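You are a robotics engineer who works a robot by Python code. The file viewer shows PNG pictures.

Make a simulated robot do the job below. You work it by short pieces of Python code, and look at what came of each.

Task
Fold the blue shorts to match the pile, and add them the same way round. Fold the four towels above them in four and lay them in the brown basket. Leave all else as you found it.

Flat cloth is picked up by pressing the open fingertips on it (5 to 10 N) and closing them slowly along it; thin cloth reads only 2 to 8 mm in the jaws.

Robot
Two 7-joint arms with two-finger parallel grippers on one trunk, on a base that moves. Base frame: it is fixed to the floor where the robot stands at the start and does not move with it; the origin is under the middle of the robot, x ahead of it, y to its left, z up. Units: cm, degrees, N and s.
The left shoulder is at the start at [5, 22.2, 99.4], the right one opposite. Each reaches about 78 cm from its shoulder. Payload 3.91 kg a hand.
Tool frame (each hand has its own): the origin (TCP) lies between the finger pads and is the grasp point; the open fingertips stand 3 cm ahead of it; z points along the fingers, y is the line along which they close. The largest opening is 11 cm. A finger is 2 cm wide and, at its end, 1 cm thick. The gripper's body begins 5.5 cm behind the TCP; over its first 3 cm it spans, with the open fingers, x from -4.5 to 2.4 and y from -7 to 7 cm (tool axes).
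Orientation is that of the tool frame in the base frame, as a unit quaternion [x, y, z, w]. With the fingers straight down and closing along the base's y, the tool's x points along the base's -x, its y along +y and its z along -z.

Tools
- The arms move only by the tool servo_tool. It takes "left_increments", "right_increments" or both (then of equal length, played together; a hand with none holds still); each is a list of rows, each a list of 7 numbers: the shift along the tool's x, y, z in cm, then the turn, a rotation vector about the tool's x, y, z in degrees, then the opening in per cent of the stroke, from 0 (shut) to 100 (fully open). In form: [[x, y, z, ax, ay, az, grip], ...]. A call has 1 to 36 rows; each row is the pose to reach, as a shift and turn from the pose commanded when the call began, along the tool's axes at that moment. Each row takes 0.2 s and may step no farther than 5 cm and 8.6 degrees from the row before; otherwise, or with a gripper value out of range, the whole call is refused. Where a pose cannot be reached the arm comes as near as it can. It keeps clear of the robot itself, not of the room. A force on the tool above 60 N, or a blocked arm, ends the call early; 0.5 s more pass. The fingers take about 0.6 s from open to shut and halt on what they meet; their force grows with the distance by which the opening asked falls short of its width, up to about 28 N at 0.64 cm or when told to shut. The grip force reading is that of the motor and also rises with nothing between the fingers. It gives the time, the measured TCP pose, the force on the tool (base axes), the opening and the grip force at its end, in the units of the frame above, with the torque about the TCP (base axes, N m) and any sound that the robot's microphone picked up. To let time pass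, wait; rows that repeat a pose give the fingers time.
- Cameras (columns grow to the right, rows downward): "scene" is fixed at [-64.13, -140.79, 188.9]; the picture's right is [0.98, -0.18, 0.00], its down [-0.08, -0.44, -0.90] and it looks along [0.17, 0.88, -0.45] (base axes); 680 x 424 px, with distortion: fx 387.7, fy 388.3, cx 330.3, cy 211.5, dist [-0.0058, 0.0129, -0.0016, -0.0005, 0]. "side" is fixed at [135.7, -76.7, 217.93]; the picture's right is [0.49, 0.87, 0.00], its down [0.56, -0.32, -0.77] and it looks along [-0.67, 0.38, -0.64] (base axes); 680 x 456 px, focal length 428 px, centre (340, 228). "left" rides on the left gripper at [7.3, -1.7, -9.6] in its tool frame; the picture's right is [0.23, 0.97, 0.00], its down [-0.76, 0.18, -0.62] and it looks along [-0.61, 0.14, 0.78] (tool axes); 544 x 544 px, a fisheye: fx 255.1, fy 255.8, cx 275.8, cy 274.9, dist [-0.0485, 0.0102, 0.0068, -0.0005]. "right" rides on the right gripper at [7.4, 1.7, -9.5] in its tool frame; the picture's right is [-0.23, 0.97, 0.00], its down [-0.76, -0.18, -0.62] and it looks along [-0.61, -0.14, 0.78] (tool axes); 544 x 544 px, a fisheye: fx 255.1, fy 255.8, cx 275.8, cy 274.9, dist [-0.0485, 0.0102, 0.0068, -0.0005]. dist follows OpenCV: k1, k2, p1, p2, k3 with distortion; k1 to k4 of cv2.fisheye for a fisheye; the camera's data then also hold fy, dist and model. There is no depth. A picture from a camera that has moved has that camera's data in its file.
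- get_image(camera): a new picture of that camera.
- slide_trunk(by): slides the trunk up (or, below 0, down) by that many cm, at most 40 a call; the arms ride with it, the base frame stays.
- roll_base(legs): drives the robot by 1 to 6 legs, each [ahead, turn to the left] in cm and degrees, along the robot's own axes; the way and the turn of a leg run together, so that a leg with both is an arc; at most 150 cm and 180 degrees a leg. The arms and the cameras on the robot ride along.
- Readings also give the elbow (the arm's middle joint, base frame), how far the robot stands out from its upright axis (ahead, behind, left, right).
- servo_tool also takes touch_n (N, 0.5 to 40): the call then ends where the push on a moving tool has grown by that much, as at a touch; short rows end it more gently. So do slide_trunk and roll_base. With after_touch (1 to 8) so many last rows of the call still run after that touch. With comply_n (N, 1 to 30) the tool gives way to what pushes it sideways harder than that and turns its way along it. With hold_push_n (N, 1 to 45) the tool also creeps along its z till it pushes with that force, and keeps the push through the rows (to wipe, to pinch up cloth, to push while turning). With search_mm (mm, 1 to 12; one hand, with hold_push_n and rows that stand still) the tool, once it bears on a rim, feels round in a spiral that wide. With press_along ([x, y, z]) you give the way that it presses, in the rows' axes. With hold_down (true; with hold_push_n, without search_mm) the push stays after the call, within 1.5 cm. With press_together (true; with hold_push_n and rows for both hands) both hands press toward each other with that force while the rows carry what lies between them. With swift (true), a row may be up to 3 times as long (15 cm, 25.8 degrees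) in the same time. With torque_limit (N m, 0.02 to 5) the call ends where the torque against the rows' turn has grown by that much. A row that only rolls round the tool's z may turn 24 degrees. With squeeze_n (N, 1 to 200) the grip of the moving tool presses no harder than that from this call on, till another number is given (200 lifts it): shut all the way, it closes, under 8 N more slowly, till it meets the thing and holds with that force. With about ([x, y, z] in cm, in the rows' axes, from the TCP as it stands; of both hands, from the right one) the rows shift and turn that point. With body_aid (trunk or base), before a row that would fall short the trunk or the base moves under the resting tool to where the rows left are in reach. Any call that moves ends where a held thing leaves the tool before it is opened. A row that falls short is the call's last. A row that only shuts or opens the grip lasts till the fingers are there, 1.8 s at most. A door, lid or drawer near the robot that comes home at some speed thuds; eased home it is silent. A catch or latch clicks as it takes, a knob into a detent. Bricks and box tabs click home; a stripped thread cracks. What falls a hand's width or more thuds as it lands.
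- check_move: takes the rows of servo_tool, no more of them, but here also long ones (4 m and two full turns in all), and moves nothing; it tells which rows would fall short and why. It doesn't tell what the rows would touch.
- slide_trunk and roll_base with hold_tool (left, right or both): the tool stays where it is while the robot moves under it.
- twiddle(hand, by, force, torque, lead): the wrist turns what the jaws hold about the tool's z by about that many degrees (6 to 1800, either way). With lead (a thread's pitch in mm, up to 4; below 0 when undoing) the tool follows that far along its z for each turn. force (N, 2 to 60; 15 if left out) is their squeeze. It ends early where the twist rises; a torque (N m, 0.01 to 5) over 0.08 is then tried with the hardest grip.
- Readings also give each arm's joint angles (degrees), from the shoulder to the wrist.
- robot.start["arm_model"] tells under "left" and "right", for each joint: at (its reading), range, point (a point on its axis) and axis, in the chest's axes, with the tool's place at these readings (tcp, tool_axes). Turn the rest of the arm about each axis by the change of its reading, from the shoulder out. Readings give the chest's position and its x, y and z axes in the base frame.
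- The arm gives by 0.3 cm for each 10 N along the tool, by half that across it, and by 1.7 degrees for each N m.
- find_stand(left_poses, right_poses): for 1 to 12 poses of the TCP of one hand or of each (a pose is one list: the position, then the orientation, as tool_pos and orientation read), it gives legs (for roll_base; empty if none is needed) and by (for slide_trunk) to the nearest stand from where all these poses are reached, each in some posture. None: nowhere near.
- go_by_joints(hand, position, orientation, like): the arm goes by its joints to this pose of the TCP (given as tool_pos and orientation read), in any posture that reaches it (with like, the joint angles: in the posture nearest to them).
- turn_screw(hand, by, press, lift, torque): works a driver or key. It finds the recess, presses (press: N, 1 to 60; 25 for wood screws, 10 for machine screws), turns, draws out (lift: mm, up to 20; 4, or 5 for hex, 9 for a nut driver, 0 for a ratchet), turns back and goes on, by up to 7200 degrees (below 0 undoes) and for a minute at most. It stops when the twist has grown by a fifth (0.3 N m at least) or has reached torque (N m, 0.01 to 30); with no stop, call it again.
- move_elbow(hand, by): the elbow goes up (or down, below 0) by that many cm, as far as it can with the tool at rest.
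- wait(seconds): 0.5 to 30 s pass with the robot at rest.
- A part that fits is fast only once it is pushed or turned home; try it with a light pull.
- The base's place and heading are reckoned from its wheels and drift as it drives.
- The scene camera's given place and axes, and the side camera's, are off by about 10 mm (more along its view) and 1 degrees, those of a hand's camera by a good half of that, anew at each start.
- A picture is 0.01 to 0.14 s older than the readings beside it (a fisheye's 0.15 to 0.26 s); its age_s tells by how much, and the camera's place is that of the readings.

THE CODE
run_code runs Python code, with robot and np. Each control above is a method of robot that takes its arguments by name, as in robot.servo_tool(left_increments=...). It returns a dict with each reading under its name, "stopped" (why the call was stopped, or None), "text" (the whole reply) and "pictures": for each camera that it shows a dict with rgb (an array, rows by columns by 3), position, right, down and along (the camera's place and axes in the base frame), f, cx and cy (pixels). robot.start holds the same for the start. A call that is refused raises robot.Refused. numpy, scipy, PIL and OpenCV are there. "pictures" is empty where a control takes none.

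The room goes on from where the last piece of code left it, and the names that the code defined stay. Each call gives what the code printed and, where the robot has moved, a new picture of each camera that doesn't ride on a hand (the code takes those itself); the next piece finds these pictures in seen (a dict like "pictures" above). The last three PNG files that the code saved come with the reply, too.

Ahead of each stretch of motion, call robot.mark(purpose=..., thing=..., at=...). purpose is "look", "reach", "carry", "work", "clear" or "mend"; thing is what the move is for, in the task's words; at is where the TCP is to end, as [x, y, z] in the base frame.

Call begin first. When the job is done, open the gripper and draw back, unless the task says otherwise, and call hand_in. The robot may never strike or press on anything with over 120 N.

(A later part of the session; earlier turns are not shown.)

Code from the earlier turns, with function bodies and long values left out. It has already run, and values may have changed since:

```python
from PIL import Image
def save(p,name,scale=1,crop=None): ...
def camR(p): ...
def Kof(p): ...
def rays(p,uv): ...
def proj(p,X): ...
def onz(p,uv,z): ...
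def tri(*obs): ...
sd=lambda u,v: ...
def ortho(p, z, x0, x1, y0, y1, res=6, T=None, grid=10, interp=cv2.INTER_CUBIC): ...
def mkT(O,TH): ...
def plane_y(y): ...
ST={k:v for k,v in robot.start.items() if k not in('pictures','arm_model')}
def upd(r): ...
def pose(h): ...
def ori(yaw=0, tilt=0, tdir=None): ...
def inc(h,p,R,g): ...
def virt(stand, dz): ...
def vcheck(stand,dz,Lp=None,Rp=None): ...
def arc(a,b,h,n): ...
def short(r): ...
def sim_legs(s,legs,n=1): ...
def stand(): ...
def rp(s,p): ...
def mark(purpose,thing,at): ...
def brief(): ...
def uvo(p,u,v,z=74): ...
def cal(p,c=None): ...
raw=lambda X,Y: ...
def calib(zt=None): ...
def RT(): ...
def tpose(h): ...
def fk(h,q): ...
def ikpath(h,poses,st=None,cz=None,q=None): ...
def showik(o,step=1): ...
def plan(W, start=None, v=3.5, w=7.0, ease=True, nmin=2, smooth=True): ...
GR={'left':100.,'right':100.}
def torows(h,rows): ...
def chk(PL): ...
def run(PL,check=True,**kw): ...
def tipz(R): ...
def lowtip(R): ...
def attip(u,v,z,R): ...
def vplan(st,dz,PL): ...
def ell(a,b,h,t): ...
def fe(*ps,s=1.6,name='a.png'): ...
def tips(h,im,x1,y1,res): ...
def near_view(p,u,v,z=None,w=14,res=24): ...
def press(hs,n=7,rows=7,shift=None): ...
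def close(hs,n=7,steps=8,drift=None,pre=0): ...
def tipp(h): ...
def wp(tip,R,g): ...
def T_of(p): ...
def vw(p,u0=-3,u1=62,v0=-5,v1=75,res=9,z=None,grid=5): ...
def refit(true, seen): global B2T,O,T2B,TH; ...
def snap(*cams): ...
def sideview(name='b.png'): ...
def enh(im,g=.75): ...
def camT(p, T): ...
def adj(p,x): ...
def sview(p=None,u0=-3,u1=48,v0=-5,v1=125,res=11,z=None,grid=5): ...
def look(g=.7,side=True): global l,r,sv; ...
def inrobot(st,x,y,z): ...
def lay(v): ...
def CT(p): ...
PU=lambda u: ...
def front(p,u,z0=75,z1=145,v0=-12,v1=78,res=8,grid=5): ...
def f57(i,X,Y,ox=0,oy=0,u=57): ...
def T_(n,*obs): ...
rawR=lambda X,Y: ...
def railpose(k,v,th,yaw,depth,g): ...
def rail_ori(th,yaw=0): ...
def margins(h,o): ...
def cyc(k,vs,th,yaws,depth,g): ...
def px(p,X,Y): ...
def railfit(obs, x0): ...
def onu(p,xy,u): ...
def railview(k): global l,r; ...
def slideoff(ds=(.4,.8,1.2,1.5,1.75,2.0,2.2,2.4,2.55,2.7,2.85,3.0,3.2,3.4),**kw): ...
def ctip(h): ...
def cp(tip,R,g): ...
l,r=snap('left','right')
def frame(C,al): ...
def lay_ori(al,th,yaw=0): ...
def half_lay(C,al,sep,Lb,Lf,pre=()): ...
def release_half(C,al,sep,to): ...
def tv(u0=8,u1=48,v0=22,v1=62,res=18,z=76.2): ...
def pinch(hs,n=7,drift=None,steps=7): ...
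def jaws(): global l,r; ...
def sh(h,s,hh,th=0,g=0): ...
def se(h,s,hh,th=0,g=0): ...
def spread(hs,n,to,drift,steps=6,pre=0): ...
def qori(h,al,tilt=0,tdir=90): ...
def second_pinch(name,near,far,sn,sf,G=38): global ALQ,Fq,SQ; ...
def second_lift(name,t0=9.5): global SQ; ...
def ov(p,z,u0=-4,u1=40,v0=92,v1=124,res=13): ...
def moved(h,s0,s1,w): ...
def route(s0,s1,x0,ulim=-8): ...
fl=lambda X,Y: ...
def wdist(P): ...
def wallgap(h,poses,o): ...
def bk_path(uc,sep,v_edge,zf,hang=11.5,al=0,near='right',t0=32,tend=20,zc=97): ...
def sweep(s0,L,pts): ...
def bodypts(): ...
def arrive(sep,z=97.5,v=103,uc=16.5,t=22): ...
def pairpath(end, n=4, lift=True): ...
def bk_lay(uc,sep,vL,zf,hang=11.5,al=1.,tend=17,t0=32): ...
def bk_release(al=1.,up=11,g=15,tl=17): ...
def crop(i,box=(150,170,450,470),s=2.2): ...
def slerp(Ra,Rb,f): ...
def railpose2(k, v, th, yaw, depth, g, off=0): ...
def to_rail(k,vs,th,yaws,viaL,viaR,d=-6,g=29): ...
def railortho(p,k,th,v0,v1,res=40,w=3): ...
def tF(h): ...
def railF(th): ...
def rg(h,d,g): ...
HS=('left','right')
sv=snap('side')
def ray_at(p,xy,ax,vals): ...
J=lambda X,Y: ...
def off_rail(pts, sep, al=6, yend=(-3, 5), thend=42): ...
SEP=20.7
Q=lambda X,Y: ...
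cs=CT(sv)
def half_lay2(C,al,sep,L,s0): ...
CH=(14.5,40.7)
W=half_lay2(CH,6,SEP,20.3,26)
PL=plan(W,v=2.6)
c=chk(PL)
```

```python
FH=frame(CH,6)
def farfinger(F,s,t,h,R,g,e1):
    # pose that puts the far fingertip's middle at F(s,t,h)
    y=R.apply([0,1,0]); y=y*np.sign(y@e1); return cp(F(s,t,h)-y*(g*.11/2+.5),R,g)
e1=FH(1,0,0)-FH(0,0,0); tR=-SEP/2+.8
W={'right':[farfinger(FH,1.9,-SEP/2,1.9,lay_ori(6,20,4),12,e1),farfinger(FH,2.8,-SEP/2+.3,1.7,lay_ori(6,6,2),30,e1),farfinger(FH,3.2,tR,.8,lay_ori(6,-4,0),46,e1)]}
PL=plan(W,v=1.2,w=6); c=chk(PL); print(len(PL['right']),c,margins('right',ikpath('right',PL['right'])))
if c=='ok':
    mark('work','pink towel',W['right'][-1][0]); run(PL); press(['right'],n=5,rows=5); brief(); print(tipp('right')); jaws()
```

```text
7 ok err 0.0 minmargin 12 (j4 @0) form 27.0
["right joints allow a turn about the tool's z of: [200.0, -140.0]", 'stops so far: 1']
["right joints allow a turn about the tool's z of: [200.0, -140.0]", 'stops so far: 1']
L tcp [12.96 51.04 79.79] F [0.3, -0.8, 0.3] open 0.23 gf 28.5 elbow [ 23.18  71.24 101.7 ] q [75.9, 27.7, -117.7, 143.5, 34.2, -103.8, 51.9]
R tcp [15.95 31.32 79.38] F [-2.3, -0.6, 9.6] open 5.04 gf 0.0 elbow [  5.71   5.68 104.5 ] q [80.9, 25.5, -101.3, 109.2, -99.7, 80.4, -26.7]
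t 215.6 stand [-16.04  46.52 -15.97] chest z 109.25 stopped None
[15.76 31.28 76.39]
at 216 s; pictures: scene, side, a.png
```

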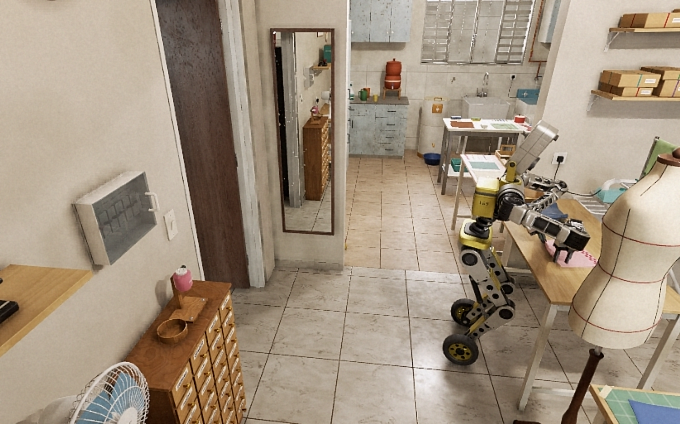

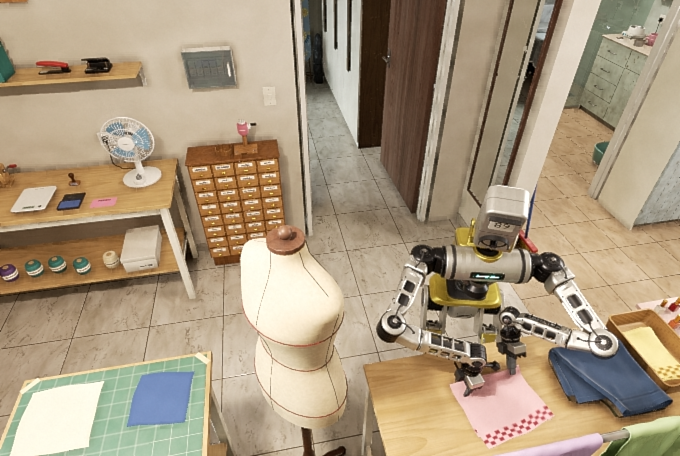

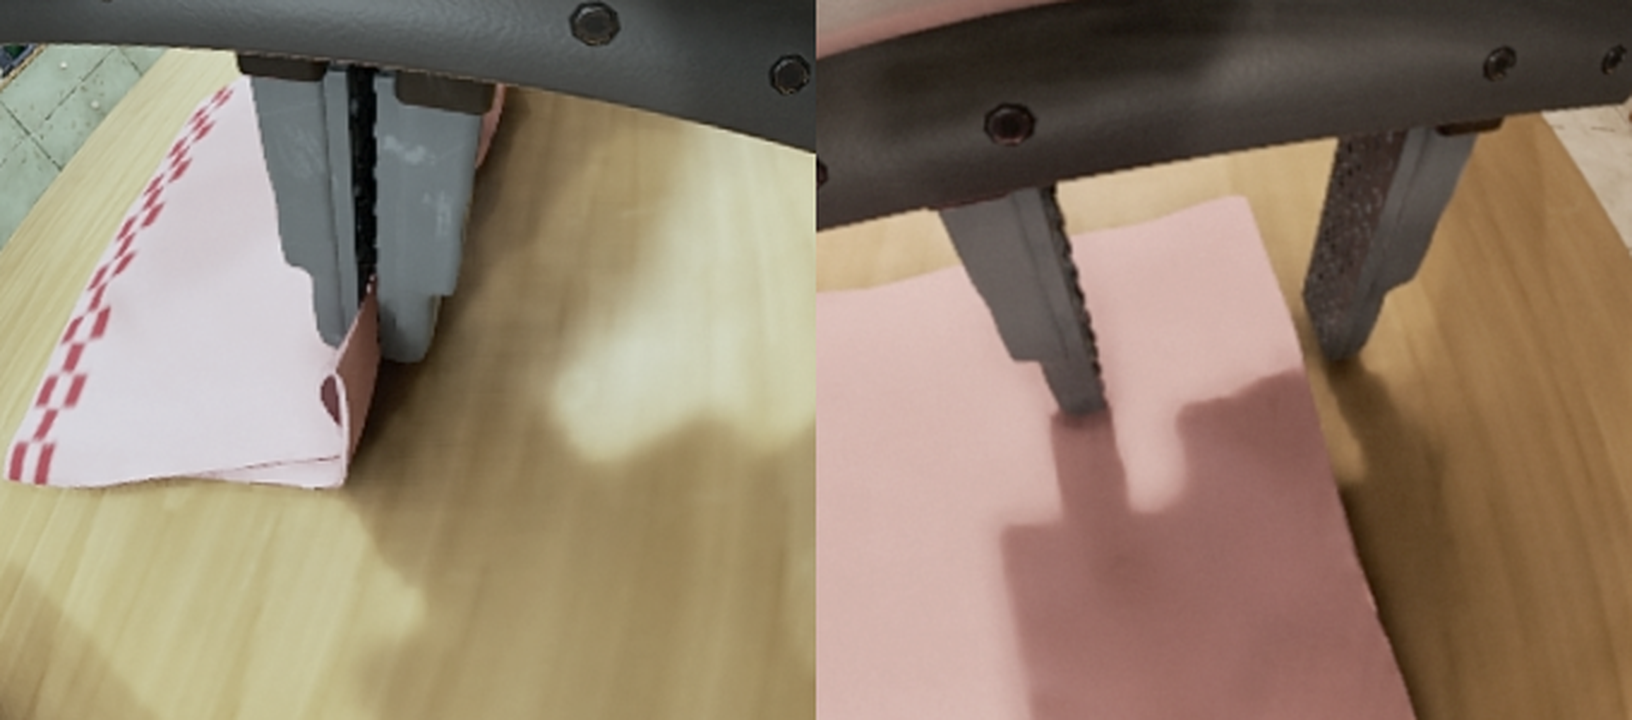

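```python
def drag(h,d,n=5,rows=7):
    p,R=tpose(h); pa=R.inv().apply([0,0,-1])
    return run({h:[(p+np.array(d)*(i+1)/rows,R,GR[h]) for i in range(rows)]},check=False,hold_push_n=n,press_along=[float(a) for a in pa])
mark('work','pink towel',tpose('right')[0]-3.5*e1); drag('right',-3.5*e1); brief(); look()
save(np.hstack([sview(sv,8,44,22,62,20,76.2,2),vw(l,8,44,22,62,20,76.2,2)]),'b.png')
```

```text
["right joints allow a turn about the tool's z of: [210.0, -150.0]", 'stops so far: 1']
L tcp [12.98 51.04 79.78] F [0.2, -0.7, 0.4] open 0.23 gf 28.4 elbow [ 23.18  71.24 101.7 ] q [75.9, 27.7, -117.7, 143.6, 34.2, -103.9, 51.9]
R tcp [12.62 31.   79.38] F [1.4, 1.9, 6.0] open 5.12 gf 1.3 elbow [  4.64   4.48 104.3 ] q [80.4, 28.7, -102.3, 117.3, -102.3, 80.4, -21.6]
t 217.4 stand [-16.04  46.53 -15.97] chest z 109.24 stopped None
at 217 s; pictures: scene, side, a.png, b.png
```

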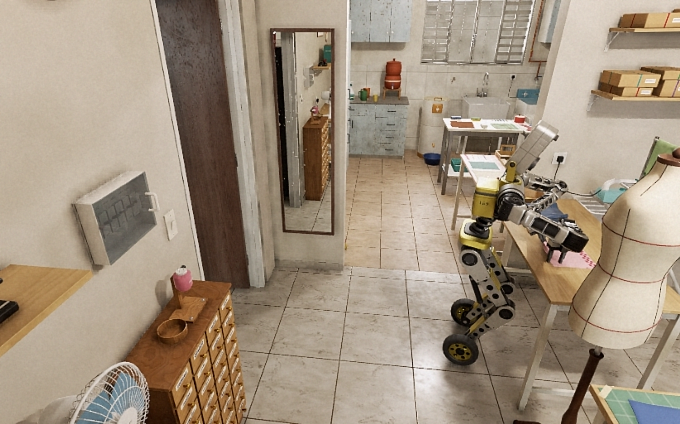

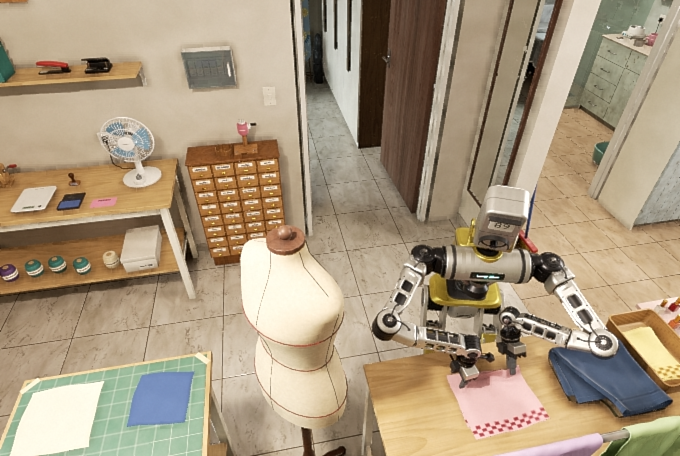

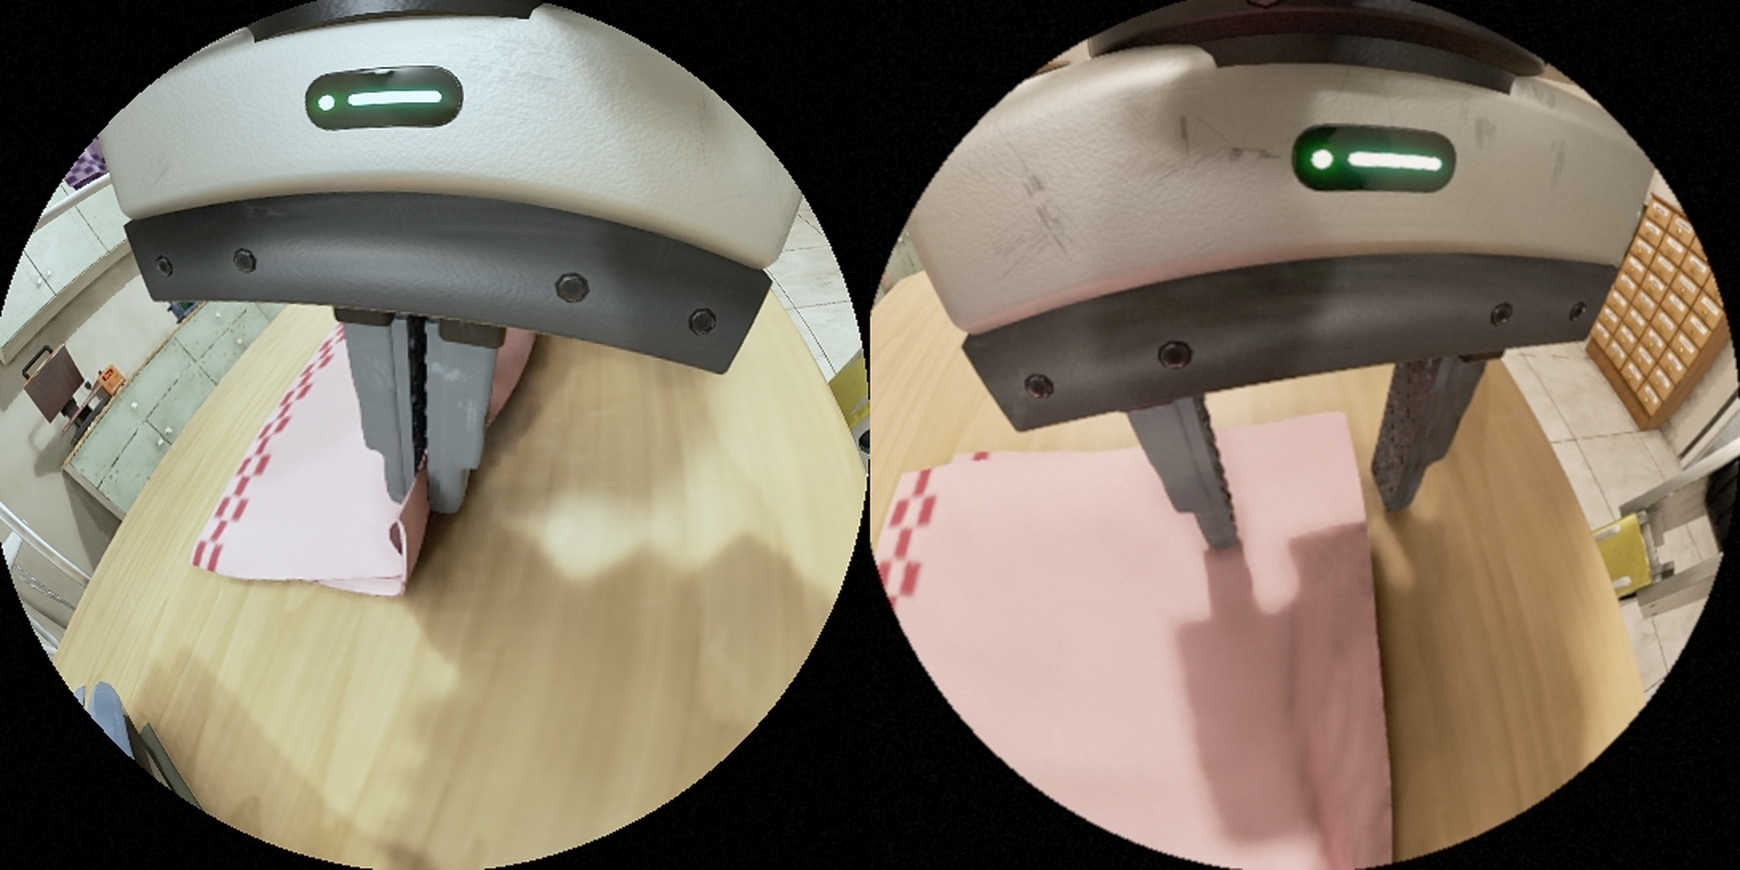

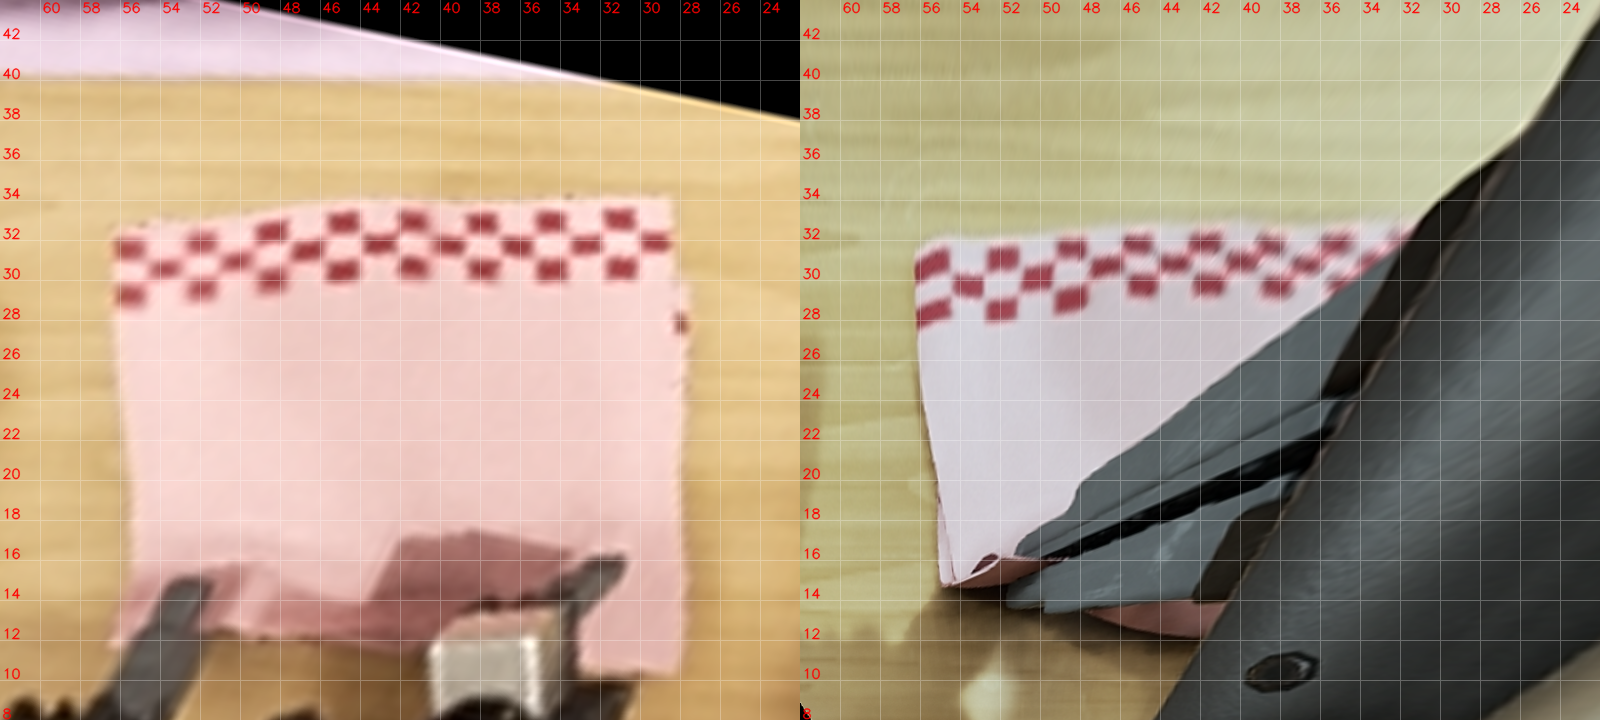

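```python
pR,RR=tpose('right')
A_={'left':[cp(FH(1.2,SEP/2,1.9),lay_ori(6,27,-3),24),cp(FH(-.8,SEP/2,2.4),lay_ori(6,18,-3),28)],'right':[(pR+[0,0,1.2],RR,46),(pR+[.5,0,3],RR,44)]}
B_={'left':[cp(FH(-.3,SEP/2,6),lay_ori(6,10,-3),30),cp((23,52.5,84.5),ori(-135),33),cp((30.3,53,81.5),qori('left',3),33)],
    'right':[(pR+[3,0,5],RR,42),cp((23,31.4,84),ori(-42),36),cp((31.6,31.6,81.5),qori('right',0),33)]}
Pa=plan(A_,v=1.,ease=False,nmin=4); Pb=plan(B_,start={h:Pa[h][-1] for h in Pa},v=3.5,w=8); PL={h:Pa[h]+Pb[h] for h in Pa}
c=chk(PL); print(len(PL['left']),c[:300],[margins(h,ikpath(h,PL[h])) for h in PL])
if c=='ok':
    mark('mend','pink towel',B_['left'][-1][0]); run(PL); brief(); look(side=False); sv=snap('side')
    save(np.hstack([vw(l,6,40,24,60,18,76.2,2),vw(r,6,40,24,60,18,76.2,2),sview(sv,6,40,24,60,18,76.2,2)]),'b.png')
```

```text
21 left hand would fall short: row 2, 3, 4, 5, 6 (row 2: joint 4 at its end (1 is at the shoulder); short by 0.5 cm and 3.0 degrees; another posture of the arm reaches the last pose; with body_aid the robot looks for a place from which the rows are in reach) ['err 0.7 minmargin 0 (j4 @0) form 95.4', 'err 0.0 minmargin 25 (j4 @2) form 29.5']
at 217 s; pictures: scene, side
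```

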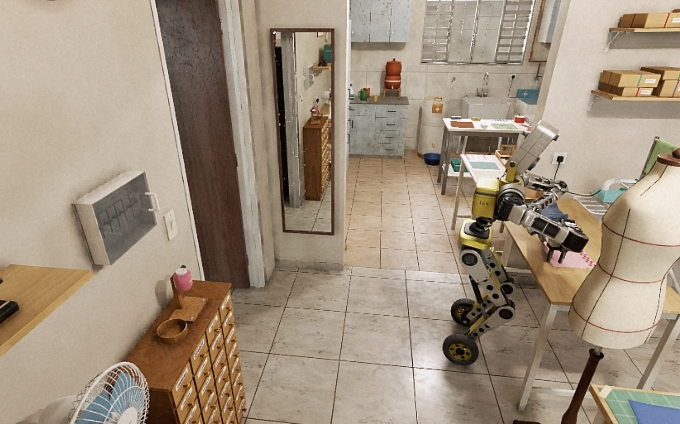

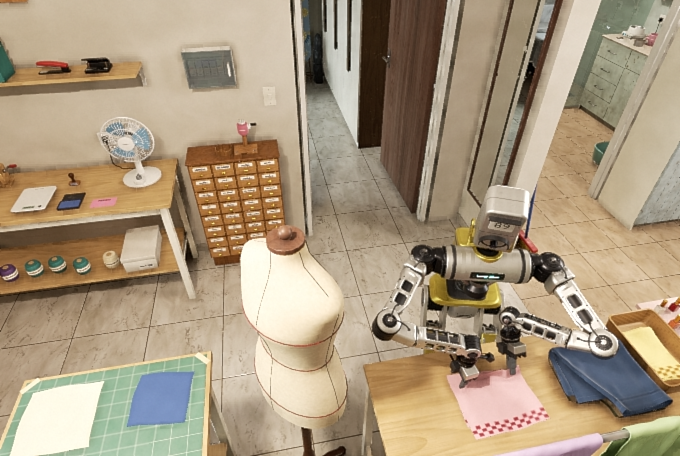

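```python
A_['left']=[cp(FH(1.3,SEP/2,1.8),lay_ori(6,22,-3),22),cp(FH(-.6,SEP/2,2.4),lay_ori(6,8,-3),28)]
B_['left'][0]=cp(FH(0,SEP/2,6),lay_ori(0,3,-3),30)
Pa=plan(A_,v=1.,ease=False,nmin=4); Pb=plan(B_,start={h:Pa[h][-1] for h in Pa},v=3.5,w=8); PL={h:Pa[h]+Pb[h] for h in Pa}
c=chk(PL); print(len(PL['left']),c[:300],[margins(h,ikpath(h,PL[h])) for h in PL])
if c=='ok':
    mark('mend','pink towel',B_['left'][-1][0]); run(PL); brief(); look(side=False); sv=snap('side')
    save(np.hstack([vw(l,6,40,24,60,18,76.2,2),vw(r,6,40,24,60,18,76.2,2),sview(sv,6,40,24,60,18,76.2,2)]),'b.png')
```

```text
20 ok ['err 0.0 minmargin 0 (j4 @0) form 99.3', 'err 0.0 minmargin 25 (j4 @2) form 29.5']
["left joints allow a turn about the tool's z of: [70.0, -270.0]", "right joints allow a turn about the tool's z of: [310.0, -30.0]", 'stops so far: 1']
L tcp [30.33 53.05 84.47] F [-0.3, 0.3, -1.1] open 3.64 gf 0.0 elbow [ 21.3   79.99 109.  ] q [90.5, 46.5, -101.6, 105.7, 87.4, -78.7, -101.6]
R tcp [31.48 31.55 84.  ] F [0.1, 2.2, -1.3] open 3.8 gf 0.1 elbow [ 10.16  12.87 106.6 ] q [85.3, 9.5, -95.0, 69.9, -92.0, 83.7, -134.9]
t 221.9 stand [-16.04  46.52 -15.97] chest z 109.23 stopped None
at 222 s; pictures: scene, side, a.png, b.png
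```

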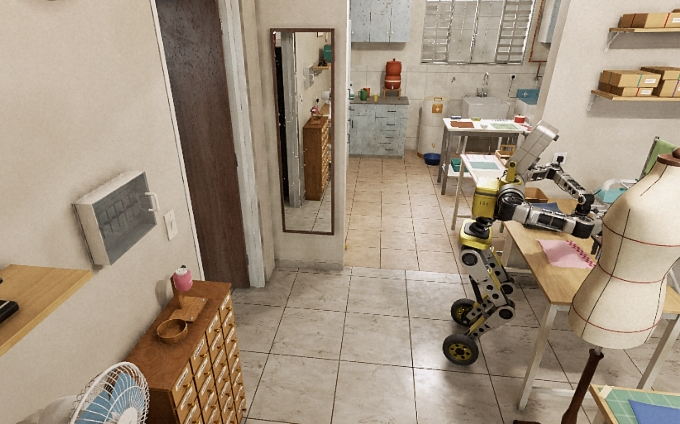

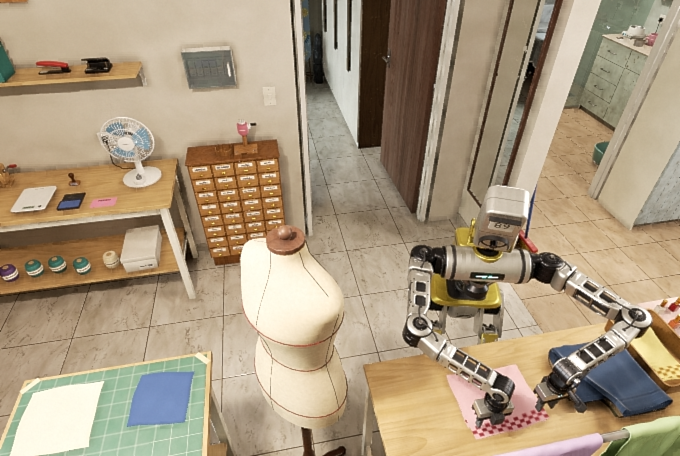

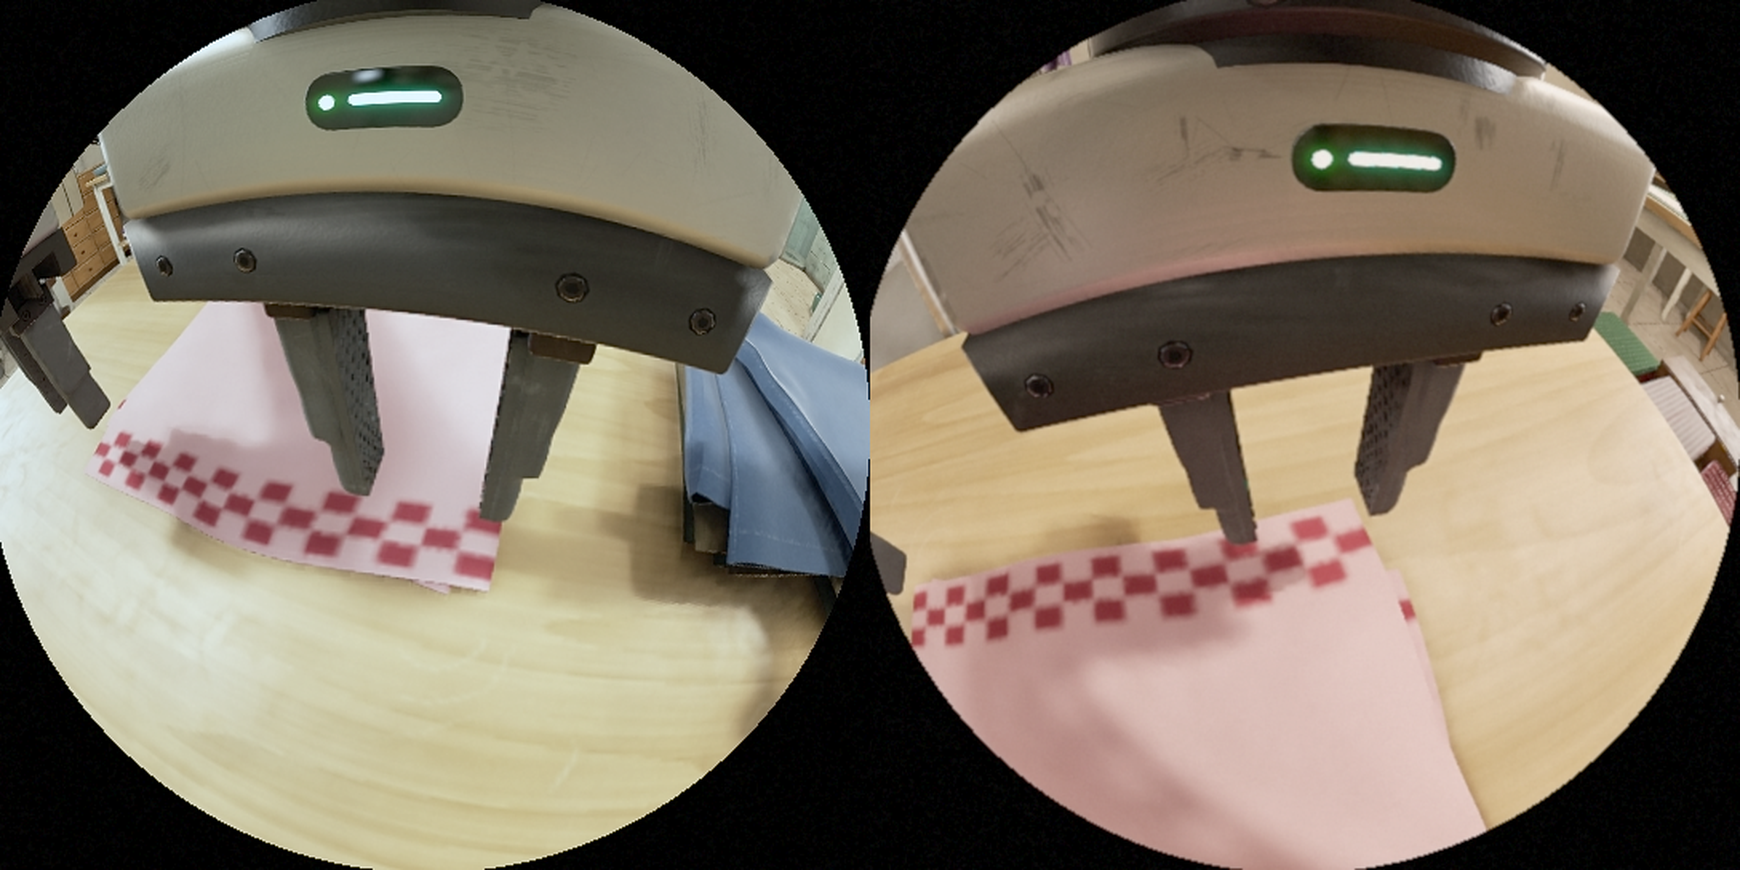

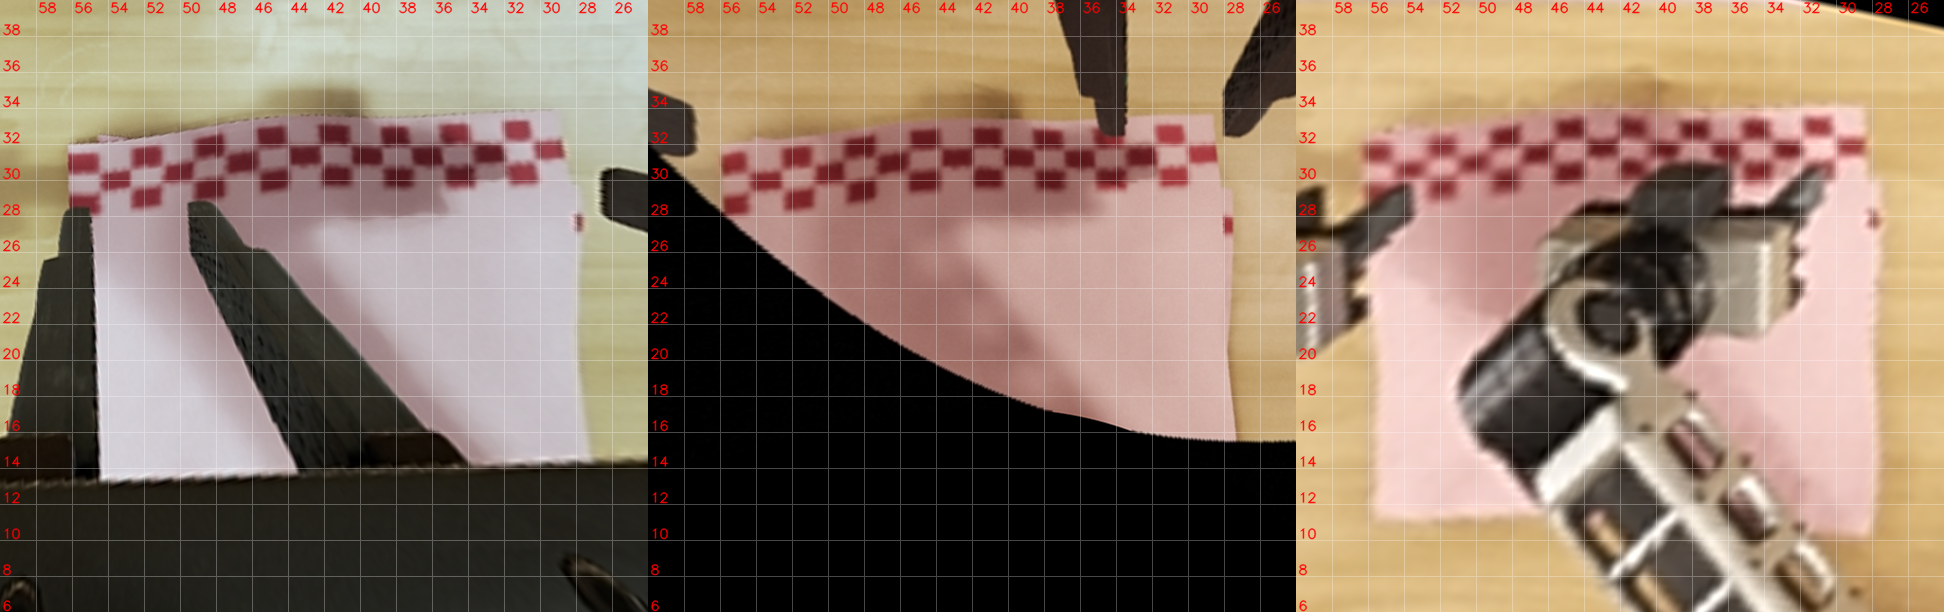

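```python
W={'left':[cp((30.8,53,77.0),qori('left',3),33)],'right':[cp((32.3,32.0,77.0),qori('right',0),33)]}
mark('mend','pink towel',W['left'][-1][0]); run(plan(W,v=2.))
pinch(['left','right'],n=6,drift={'left':(0,-1.7),'right':(0,1.7)}); jaws()
```

```text
["left joints allow a turn about the tool's z of: [70.0, -270.0]", "right joints allow a turn about the tool's z of: [310.0, -30.0]", 'stops so far: 1']
["left joints allow a turn about the tool's z of: [70.0, -280.0]", "right joints allow a turn about the tool's z of: [310.0, -30.0]", 'stops so far: 1']
press [5.2, 7.3] [76.24 76.14]
["left joints allow a turn about the tool's z of: [70.0, -270.0]", "right joints allow a turn about the tool's z of: [310.0, -30.0]", 'stops so far: 1']
held [0.6, 0.21] [7.9, 27.6] [array([30.82, 51.31, 76.22]), array([32.43, 33.6 , 76.15])]
at 227 s; pictures: scene, side, a.png
```

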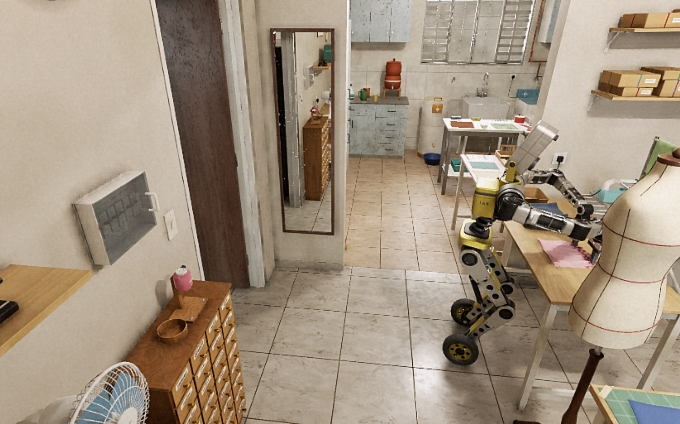

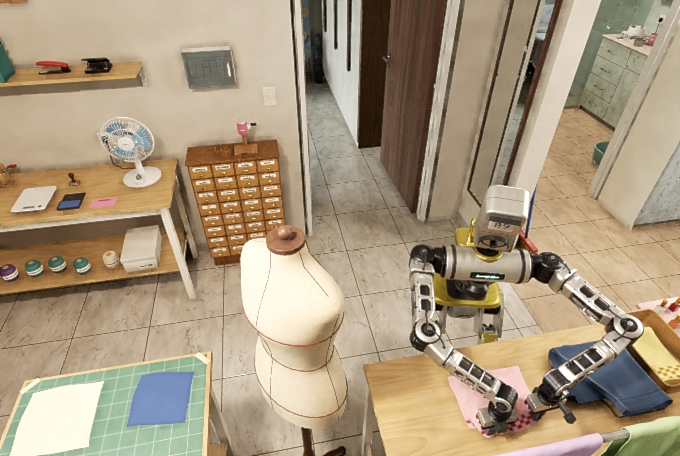

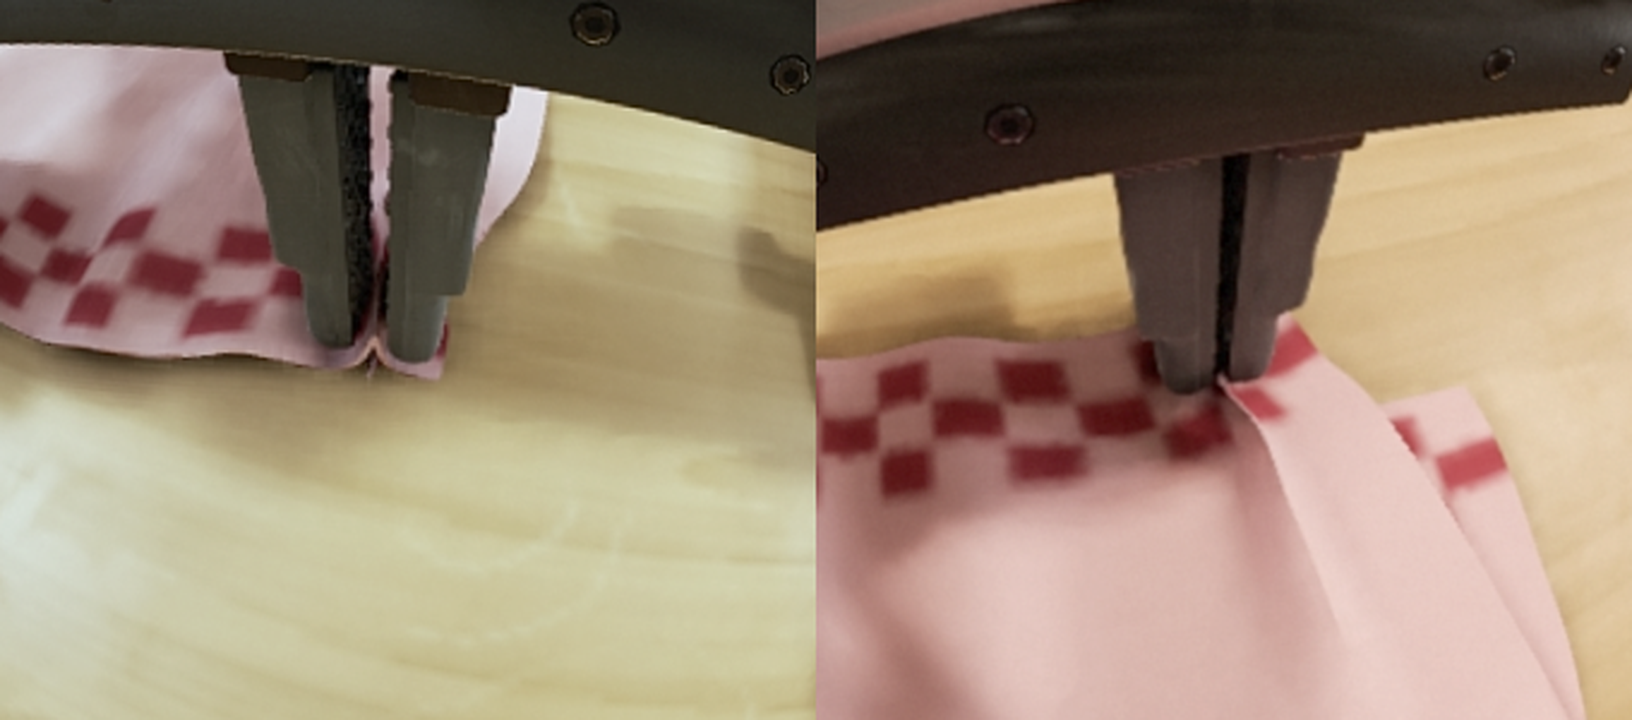

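```python
RRq=tpose('right')[1]
W={'right':[cp((31.6,33.9,78.6),qori('right',3),0),cp((29.2,33.9,78.6),qori('right',6),0),cp((28.3,33.8,76.9),qori('right',7),0)]}
mark('mend','pink towel',W['right'][-1][0]); run(plan(W,v=1.4))
press(['right'],n=4,rows=4); print(ST['right_wrist_force'],ctip('right'))
spread(['right'],4,{'right':35},{'right':(.2,-1.85)}); brief(); jaws()
save(np.hstack([vw(l,16,40,24,60,22,76.2,2),vw(r,16,40,24,60,22,76.2,2)]),'b.png')
```

```text
["right joints allow a turn about the tool's z of: [310.0, -30.0]", 'stops so far: 1']
["right joints allow a turn about the tool's z of: [310.0, -30.0]", 'stops so far: 1']
[-0.6, 2.0, 3.2] [28.19 33.85 76.26]
["right joints allow a turn about the tool's z of: [310.0, -30.0]", 'stops so far: 1']
L tcp [30.8  51.32 79.22] F [0.1, 2.7, 5.9] open 0.62 gf 7.6 elbow [ 22.19  77.65 106.3 ] q [84.0, 41.4, -103.1, 100.1, 82.0, -73.9, -100.9]
R tcp [28.4  32.16 79.26] F [0.7, 3.7, 5.1] open 3.85 gf 0.1 elbow [  9.24  11.51 104.3 ] q [81.0, 12.6, -98.4, 78.2, -96.6, 78.1, -136.0]
t 230.9 stand [-16.04  46.53 -15.97] chest z 109.24 stopped None
at 231 s; pictures: scene, side, a.png, b.png
```

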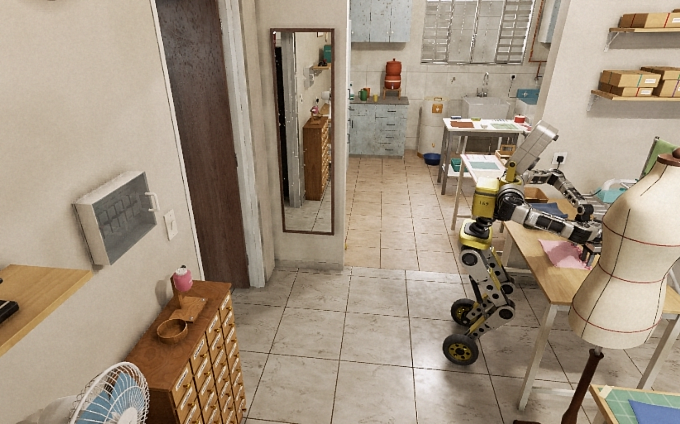

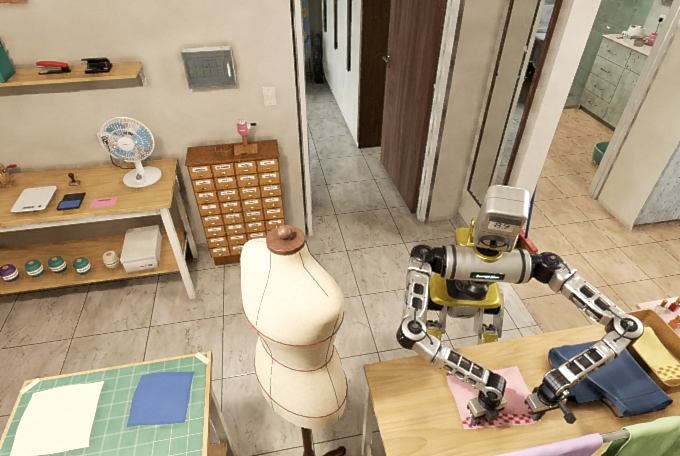

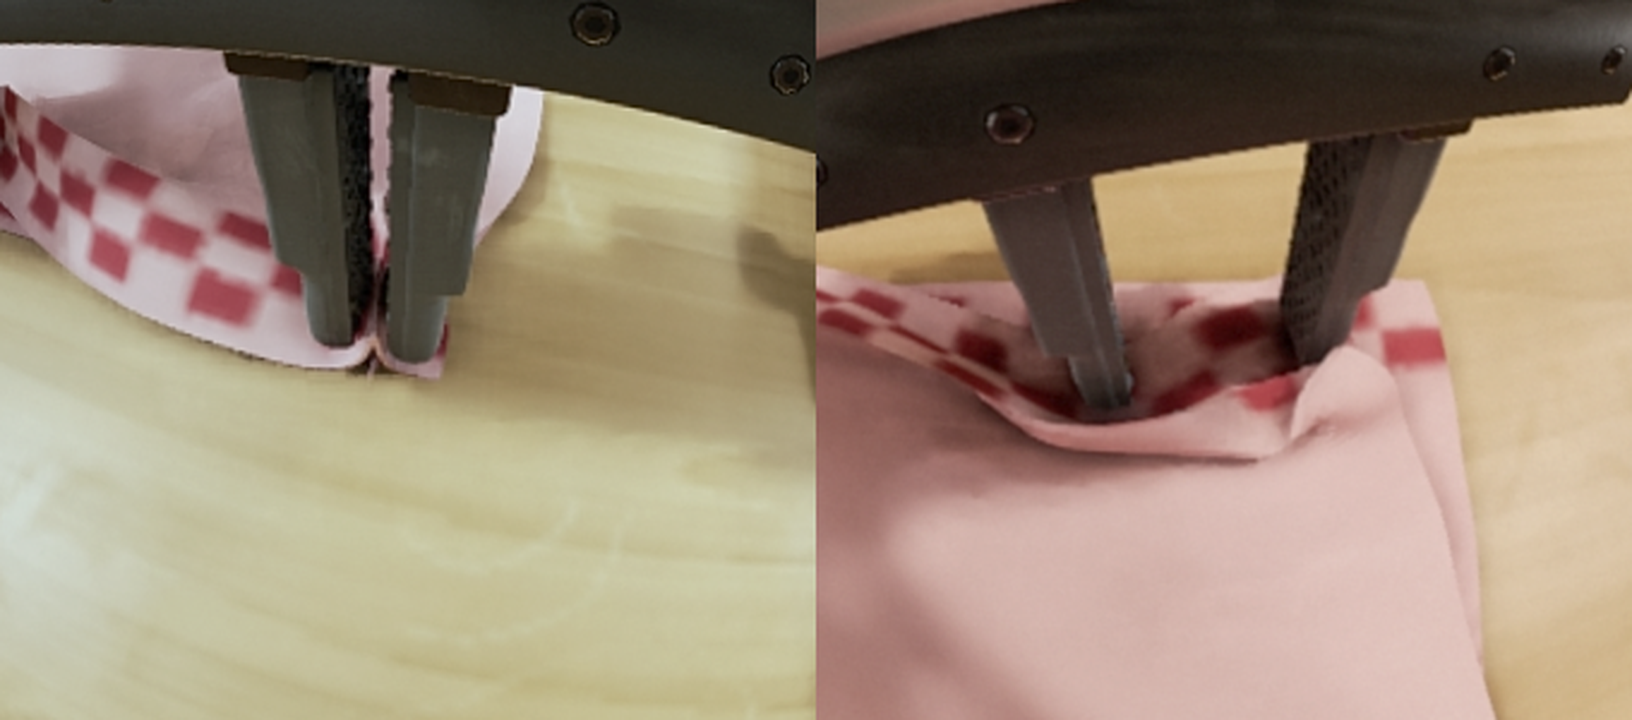

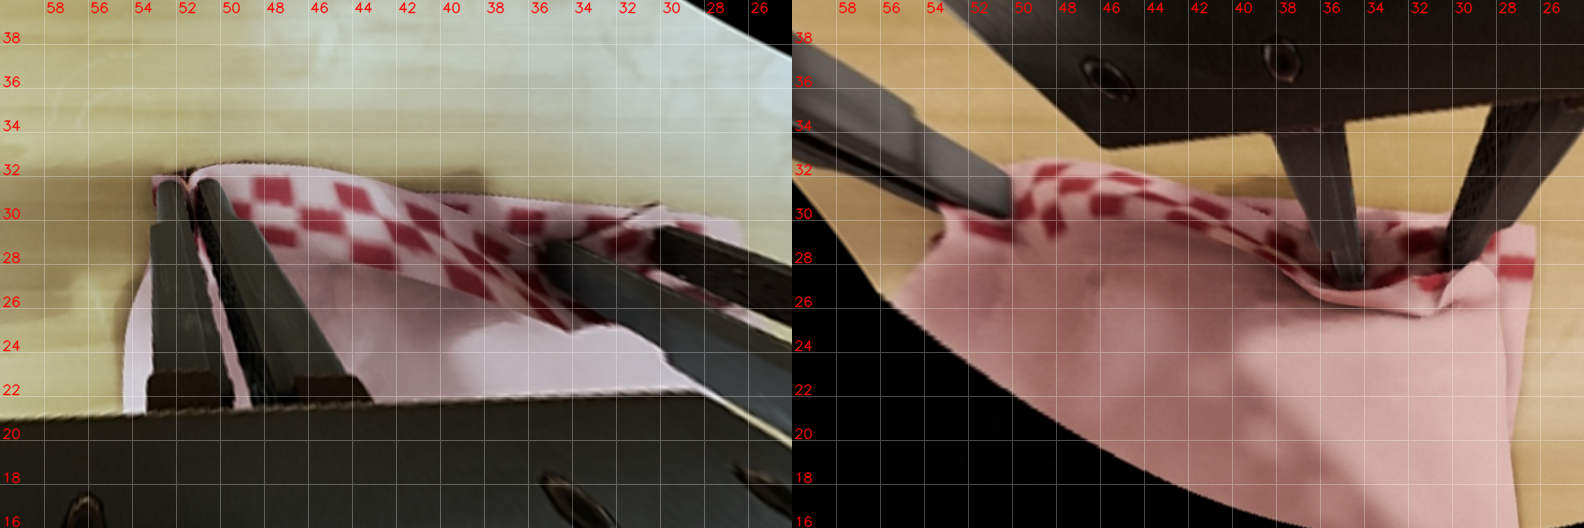

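```python
Rl=ori(5,14,185)
def farcorner(P,R,g,e=(1,0,0)):
    x=R.apply([1,0,0]); x=x*np.sign(x@np.array(e)); return cp(np.array(P,float)-x,R,g)
W={'right':[cp((28.6,32.1,76.9),ori(6,5,185),35),farcorner((30.1,32.1,76.6),Rl,35)]}
run(plan(W,v=.8,w=6)); pinch(['right'],n=7,drift={'right':(.1,1.6)}); jaws()
```

```text
["right joints allow a turn about the tool's z of: [320.0, -20.0]", 'stops so far: 1']
["right joints allow a turn about the tool's z of: [320.0, -20.0]", 'stops so far: 1']
press [6.2] [76.42]
["right joints allow a turn about the tool's z of: [320.0, -20.0]", 'stops so far: 1']
held [0.52] [4.0] [array([29.34, 33.39, 76.43])]
at 236 s; pictures: scene, side, a.png
```

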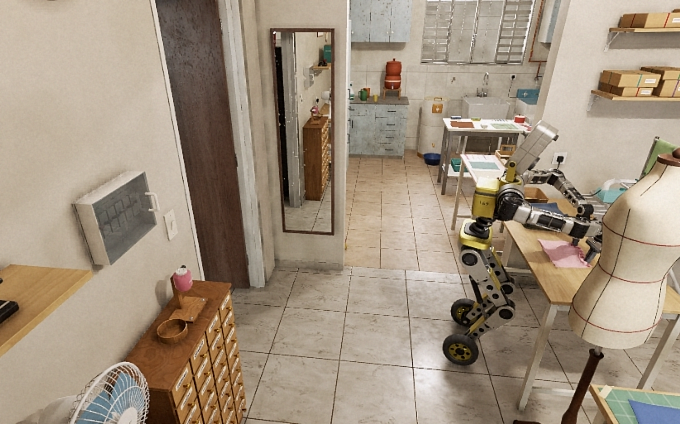

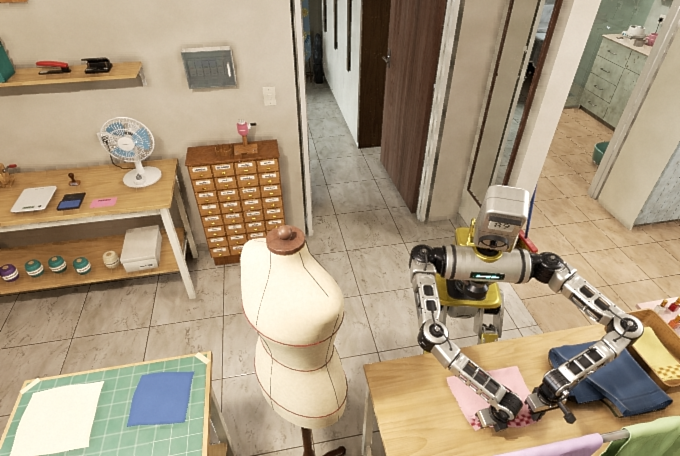

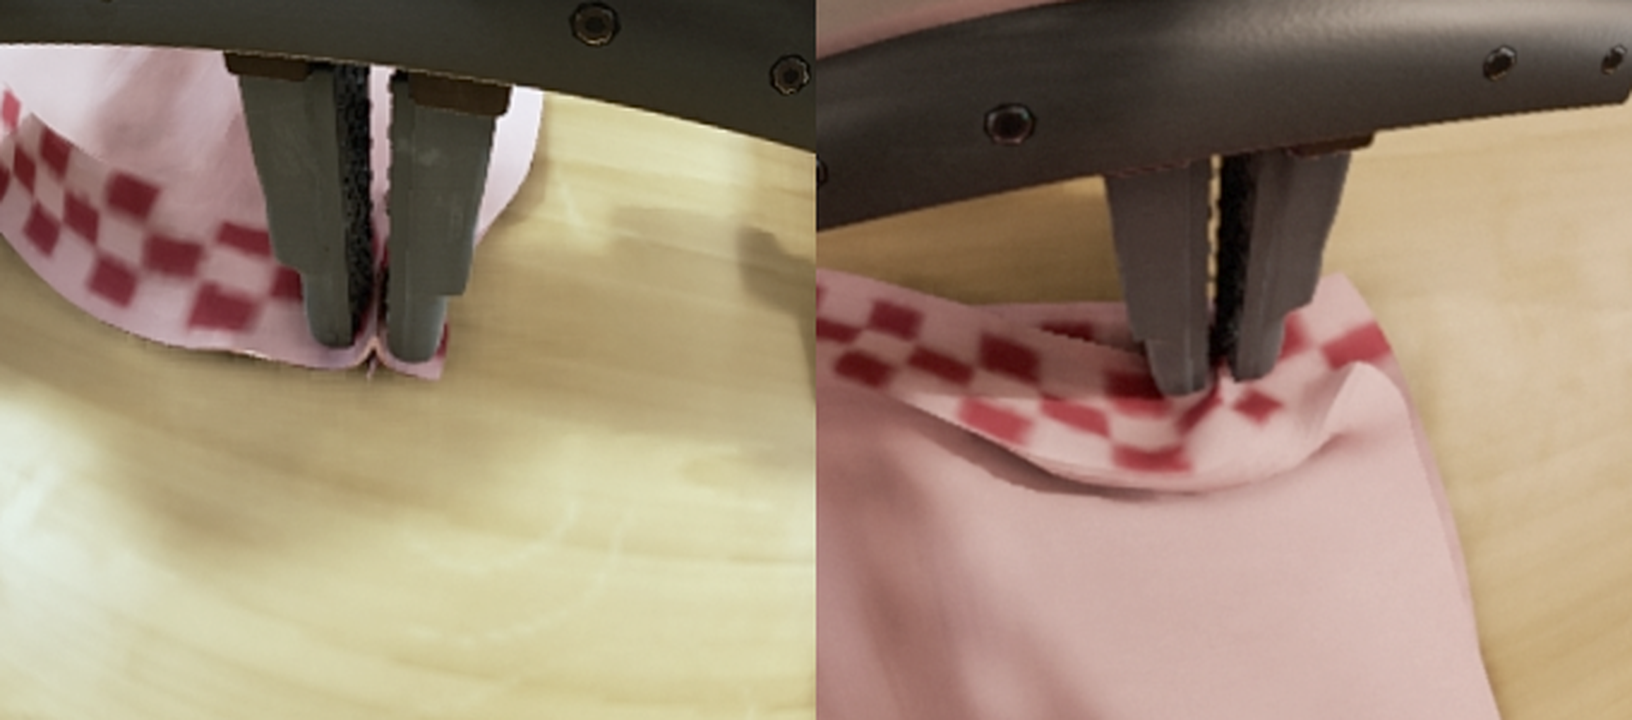

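```python
sp=np.linalg.norm((ctip('left')-ctip('right'))[:2]); print(sp)
def hem(u,v,h,al,tl=0):
    F=frame((u,v),al); return {'left':cp(F(0,sp/2,h),qori('left',al+6,tl,180),0),'right':cp(F(0,-sp/2,h),qori('right',al+8,tl+6,180),0)}
pts=[hem(28.5,42.3,5,-4,4),hem(22,42,15,-2,10),hem(16,41.6,24,2,12)]
W={h:[p[h] for p in pts] for h in HS}; P1=plan(W,v=3.)
pts=[hem(15.5,41.6,20.3,4,12),hem(20,42,16,4,12),hem(27,42.5,9.5,4,8),hem(33.5,43,3.5,4,3),hem(36,43.2,1.0,4,0)]
W2={h:[p[h] for p in pts] for h in HS}; P2=plan(W2,start={h:P1[h][-1] for h in HS},v=2.8)
PL={h:P1[h]+P2[h] for h in HS}; c=chk(PL); print(len(PL['left']),c[:300],[margins(h,ikpath(h,PL[h])) for h in PL])
if c=='ok':
    mark('mend','pink towel',W2['left'][-1][0]); run(P1); brief(); look()
```

```text
17.9842342462929
24 ok ['err 0.0 minmargin 18 (j4 @12) form 102.8', 'err 0.0 minmargin 3 (j7 @23) form 34.3']
["left joints allow a turn about the tool's z of: [100.0, -280.0]", "right joints allow a turn about the tool's z of: [340.0, -50.0]", 'stops so far: 1']
L tcp [ 16.4   50.6  102.69] F [2.4, 1.3, -2.4] open 0.6 gf 7.9 elbow [ 20.61  79.55 116.2 ] q [107.5, 44.8, -84.3, 121.1, 122.1, -96.1, -76.2]
R tcp [ 17.26  32.81 102.43] F [0.5, 0.4, -0.5] open 0.23 gf 27.9 elbow [  7.13   9.95 118.9 ] q [109.5, 16.6, -92.9, 92.7, -57.1, 103.7, -128.4]
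t 238.3 stand [-16.04  46.53 -15.97] chest z 109.25 stopped None
at 239 s; pictures: scene, side, a.png, b.png
```

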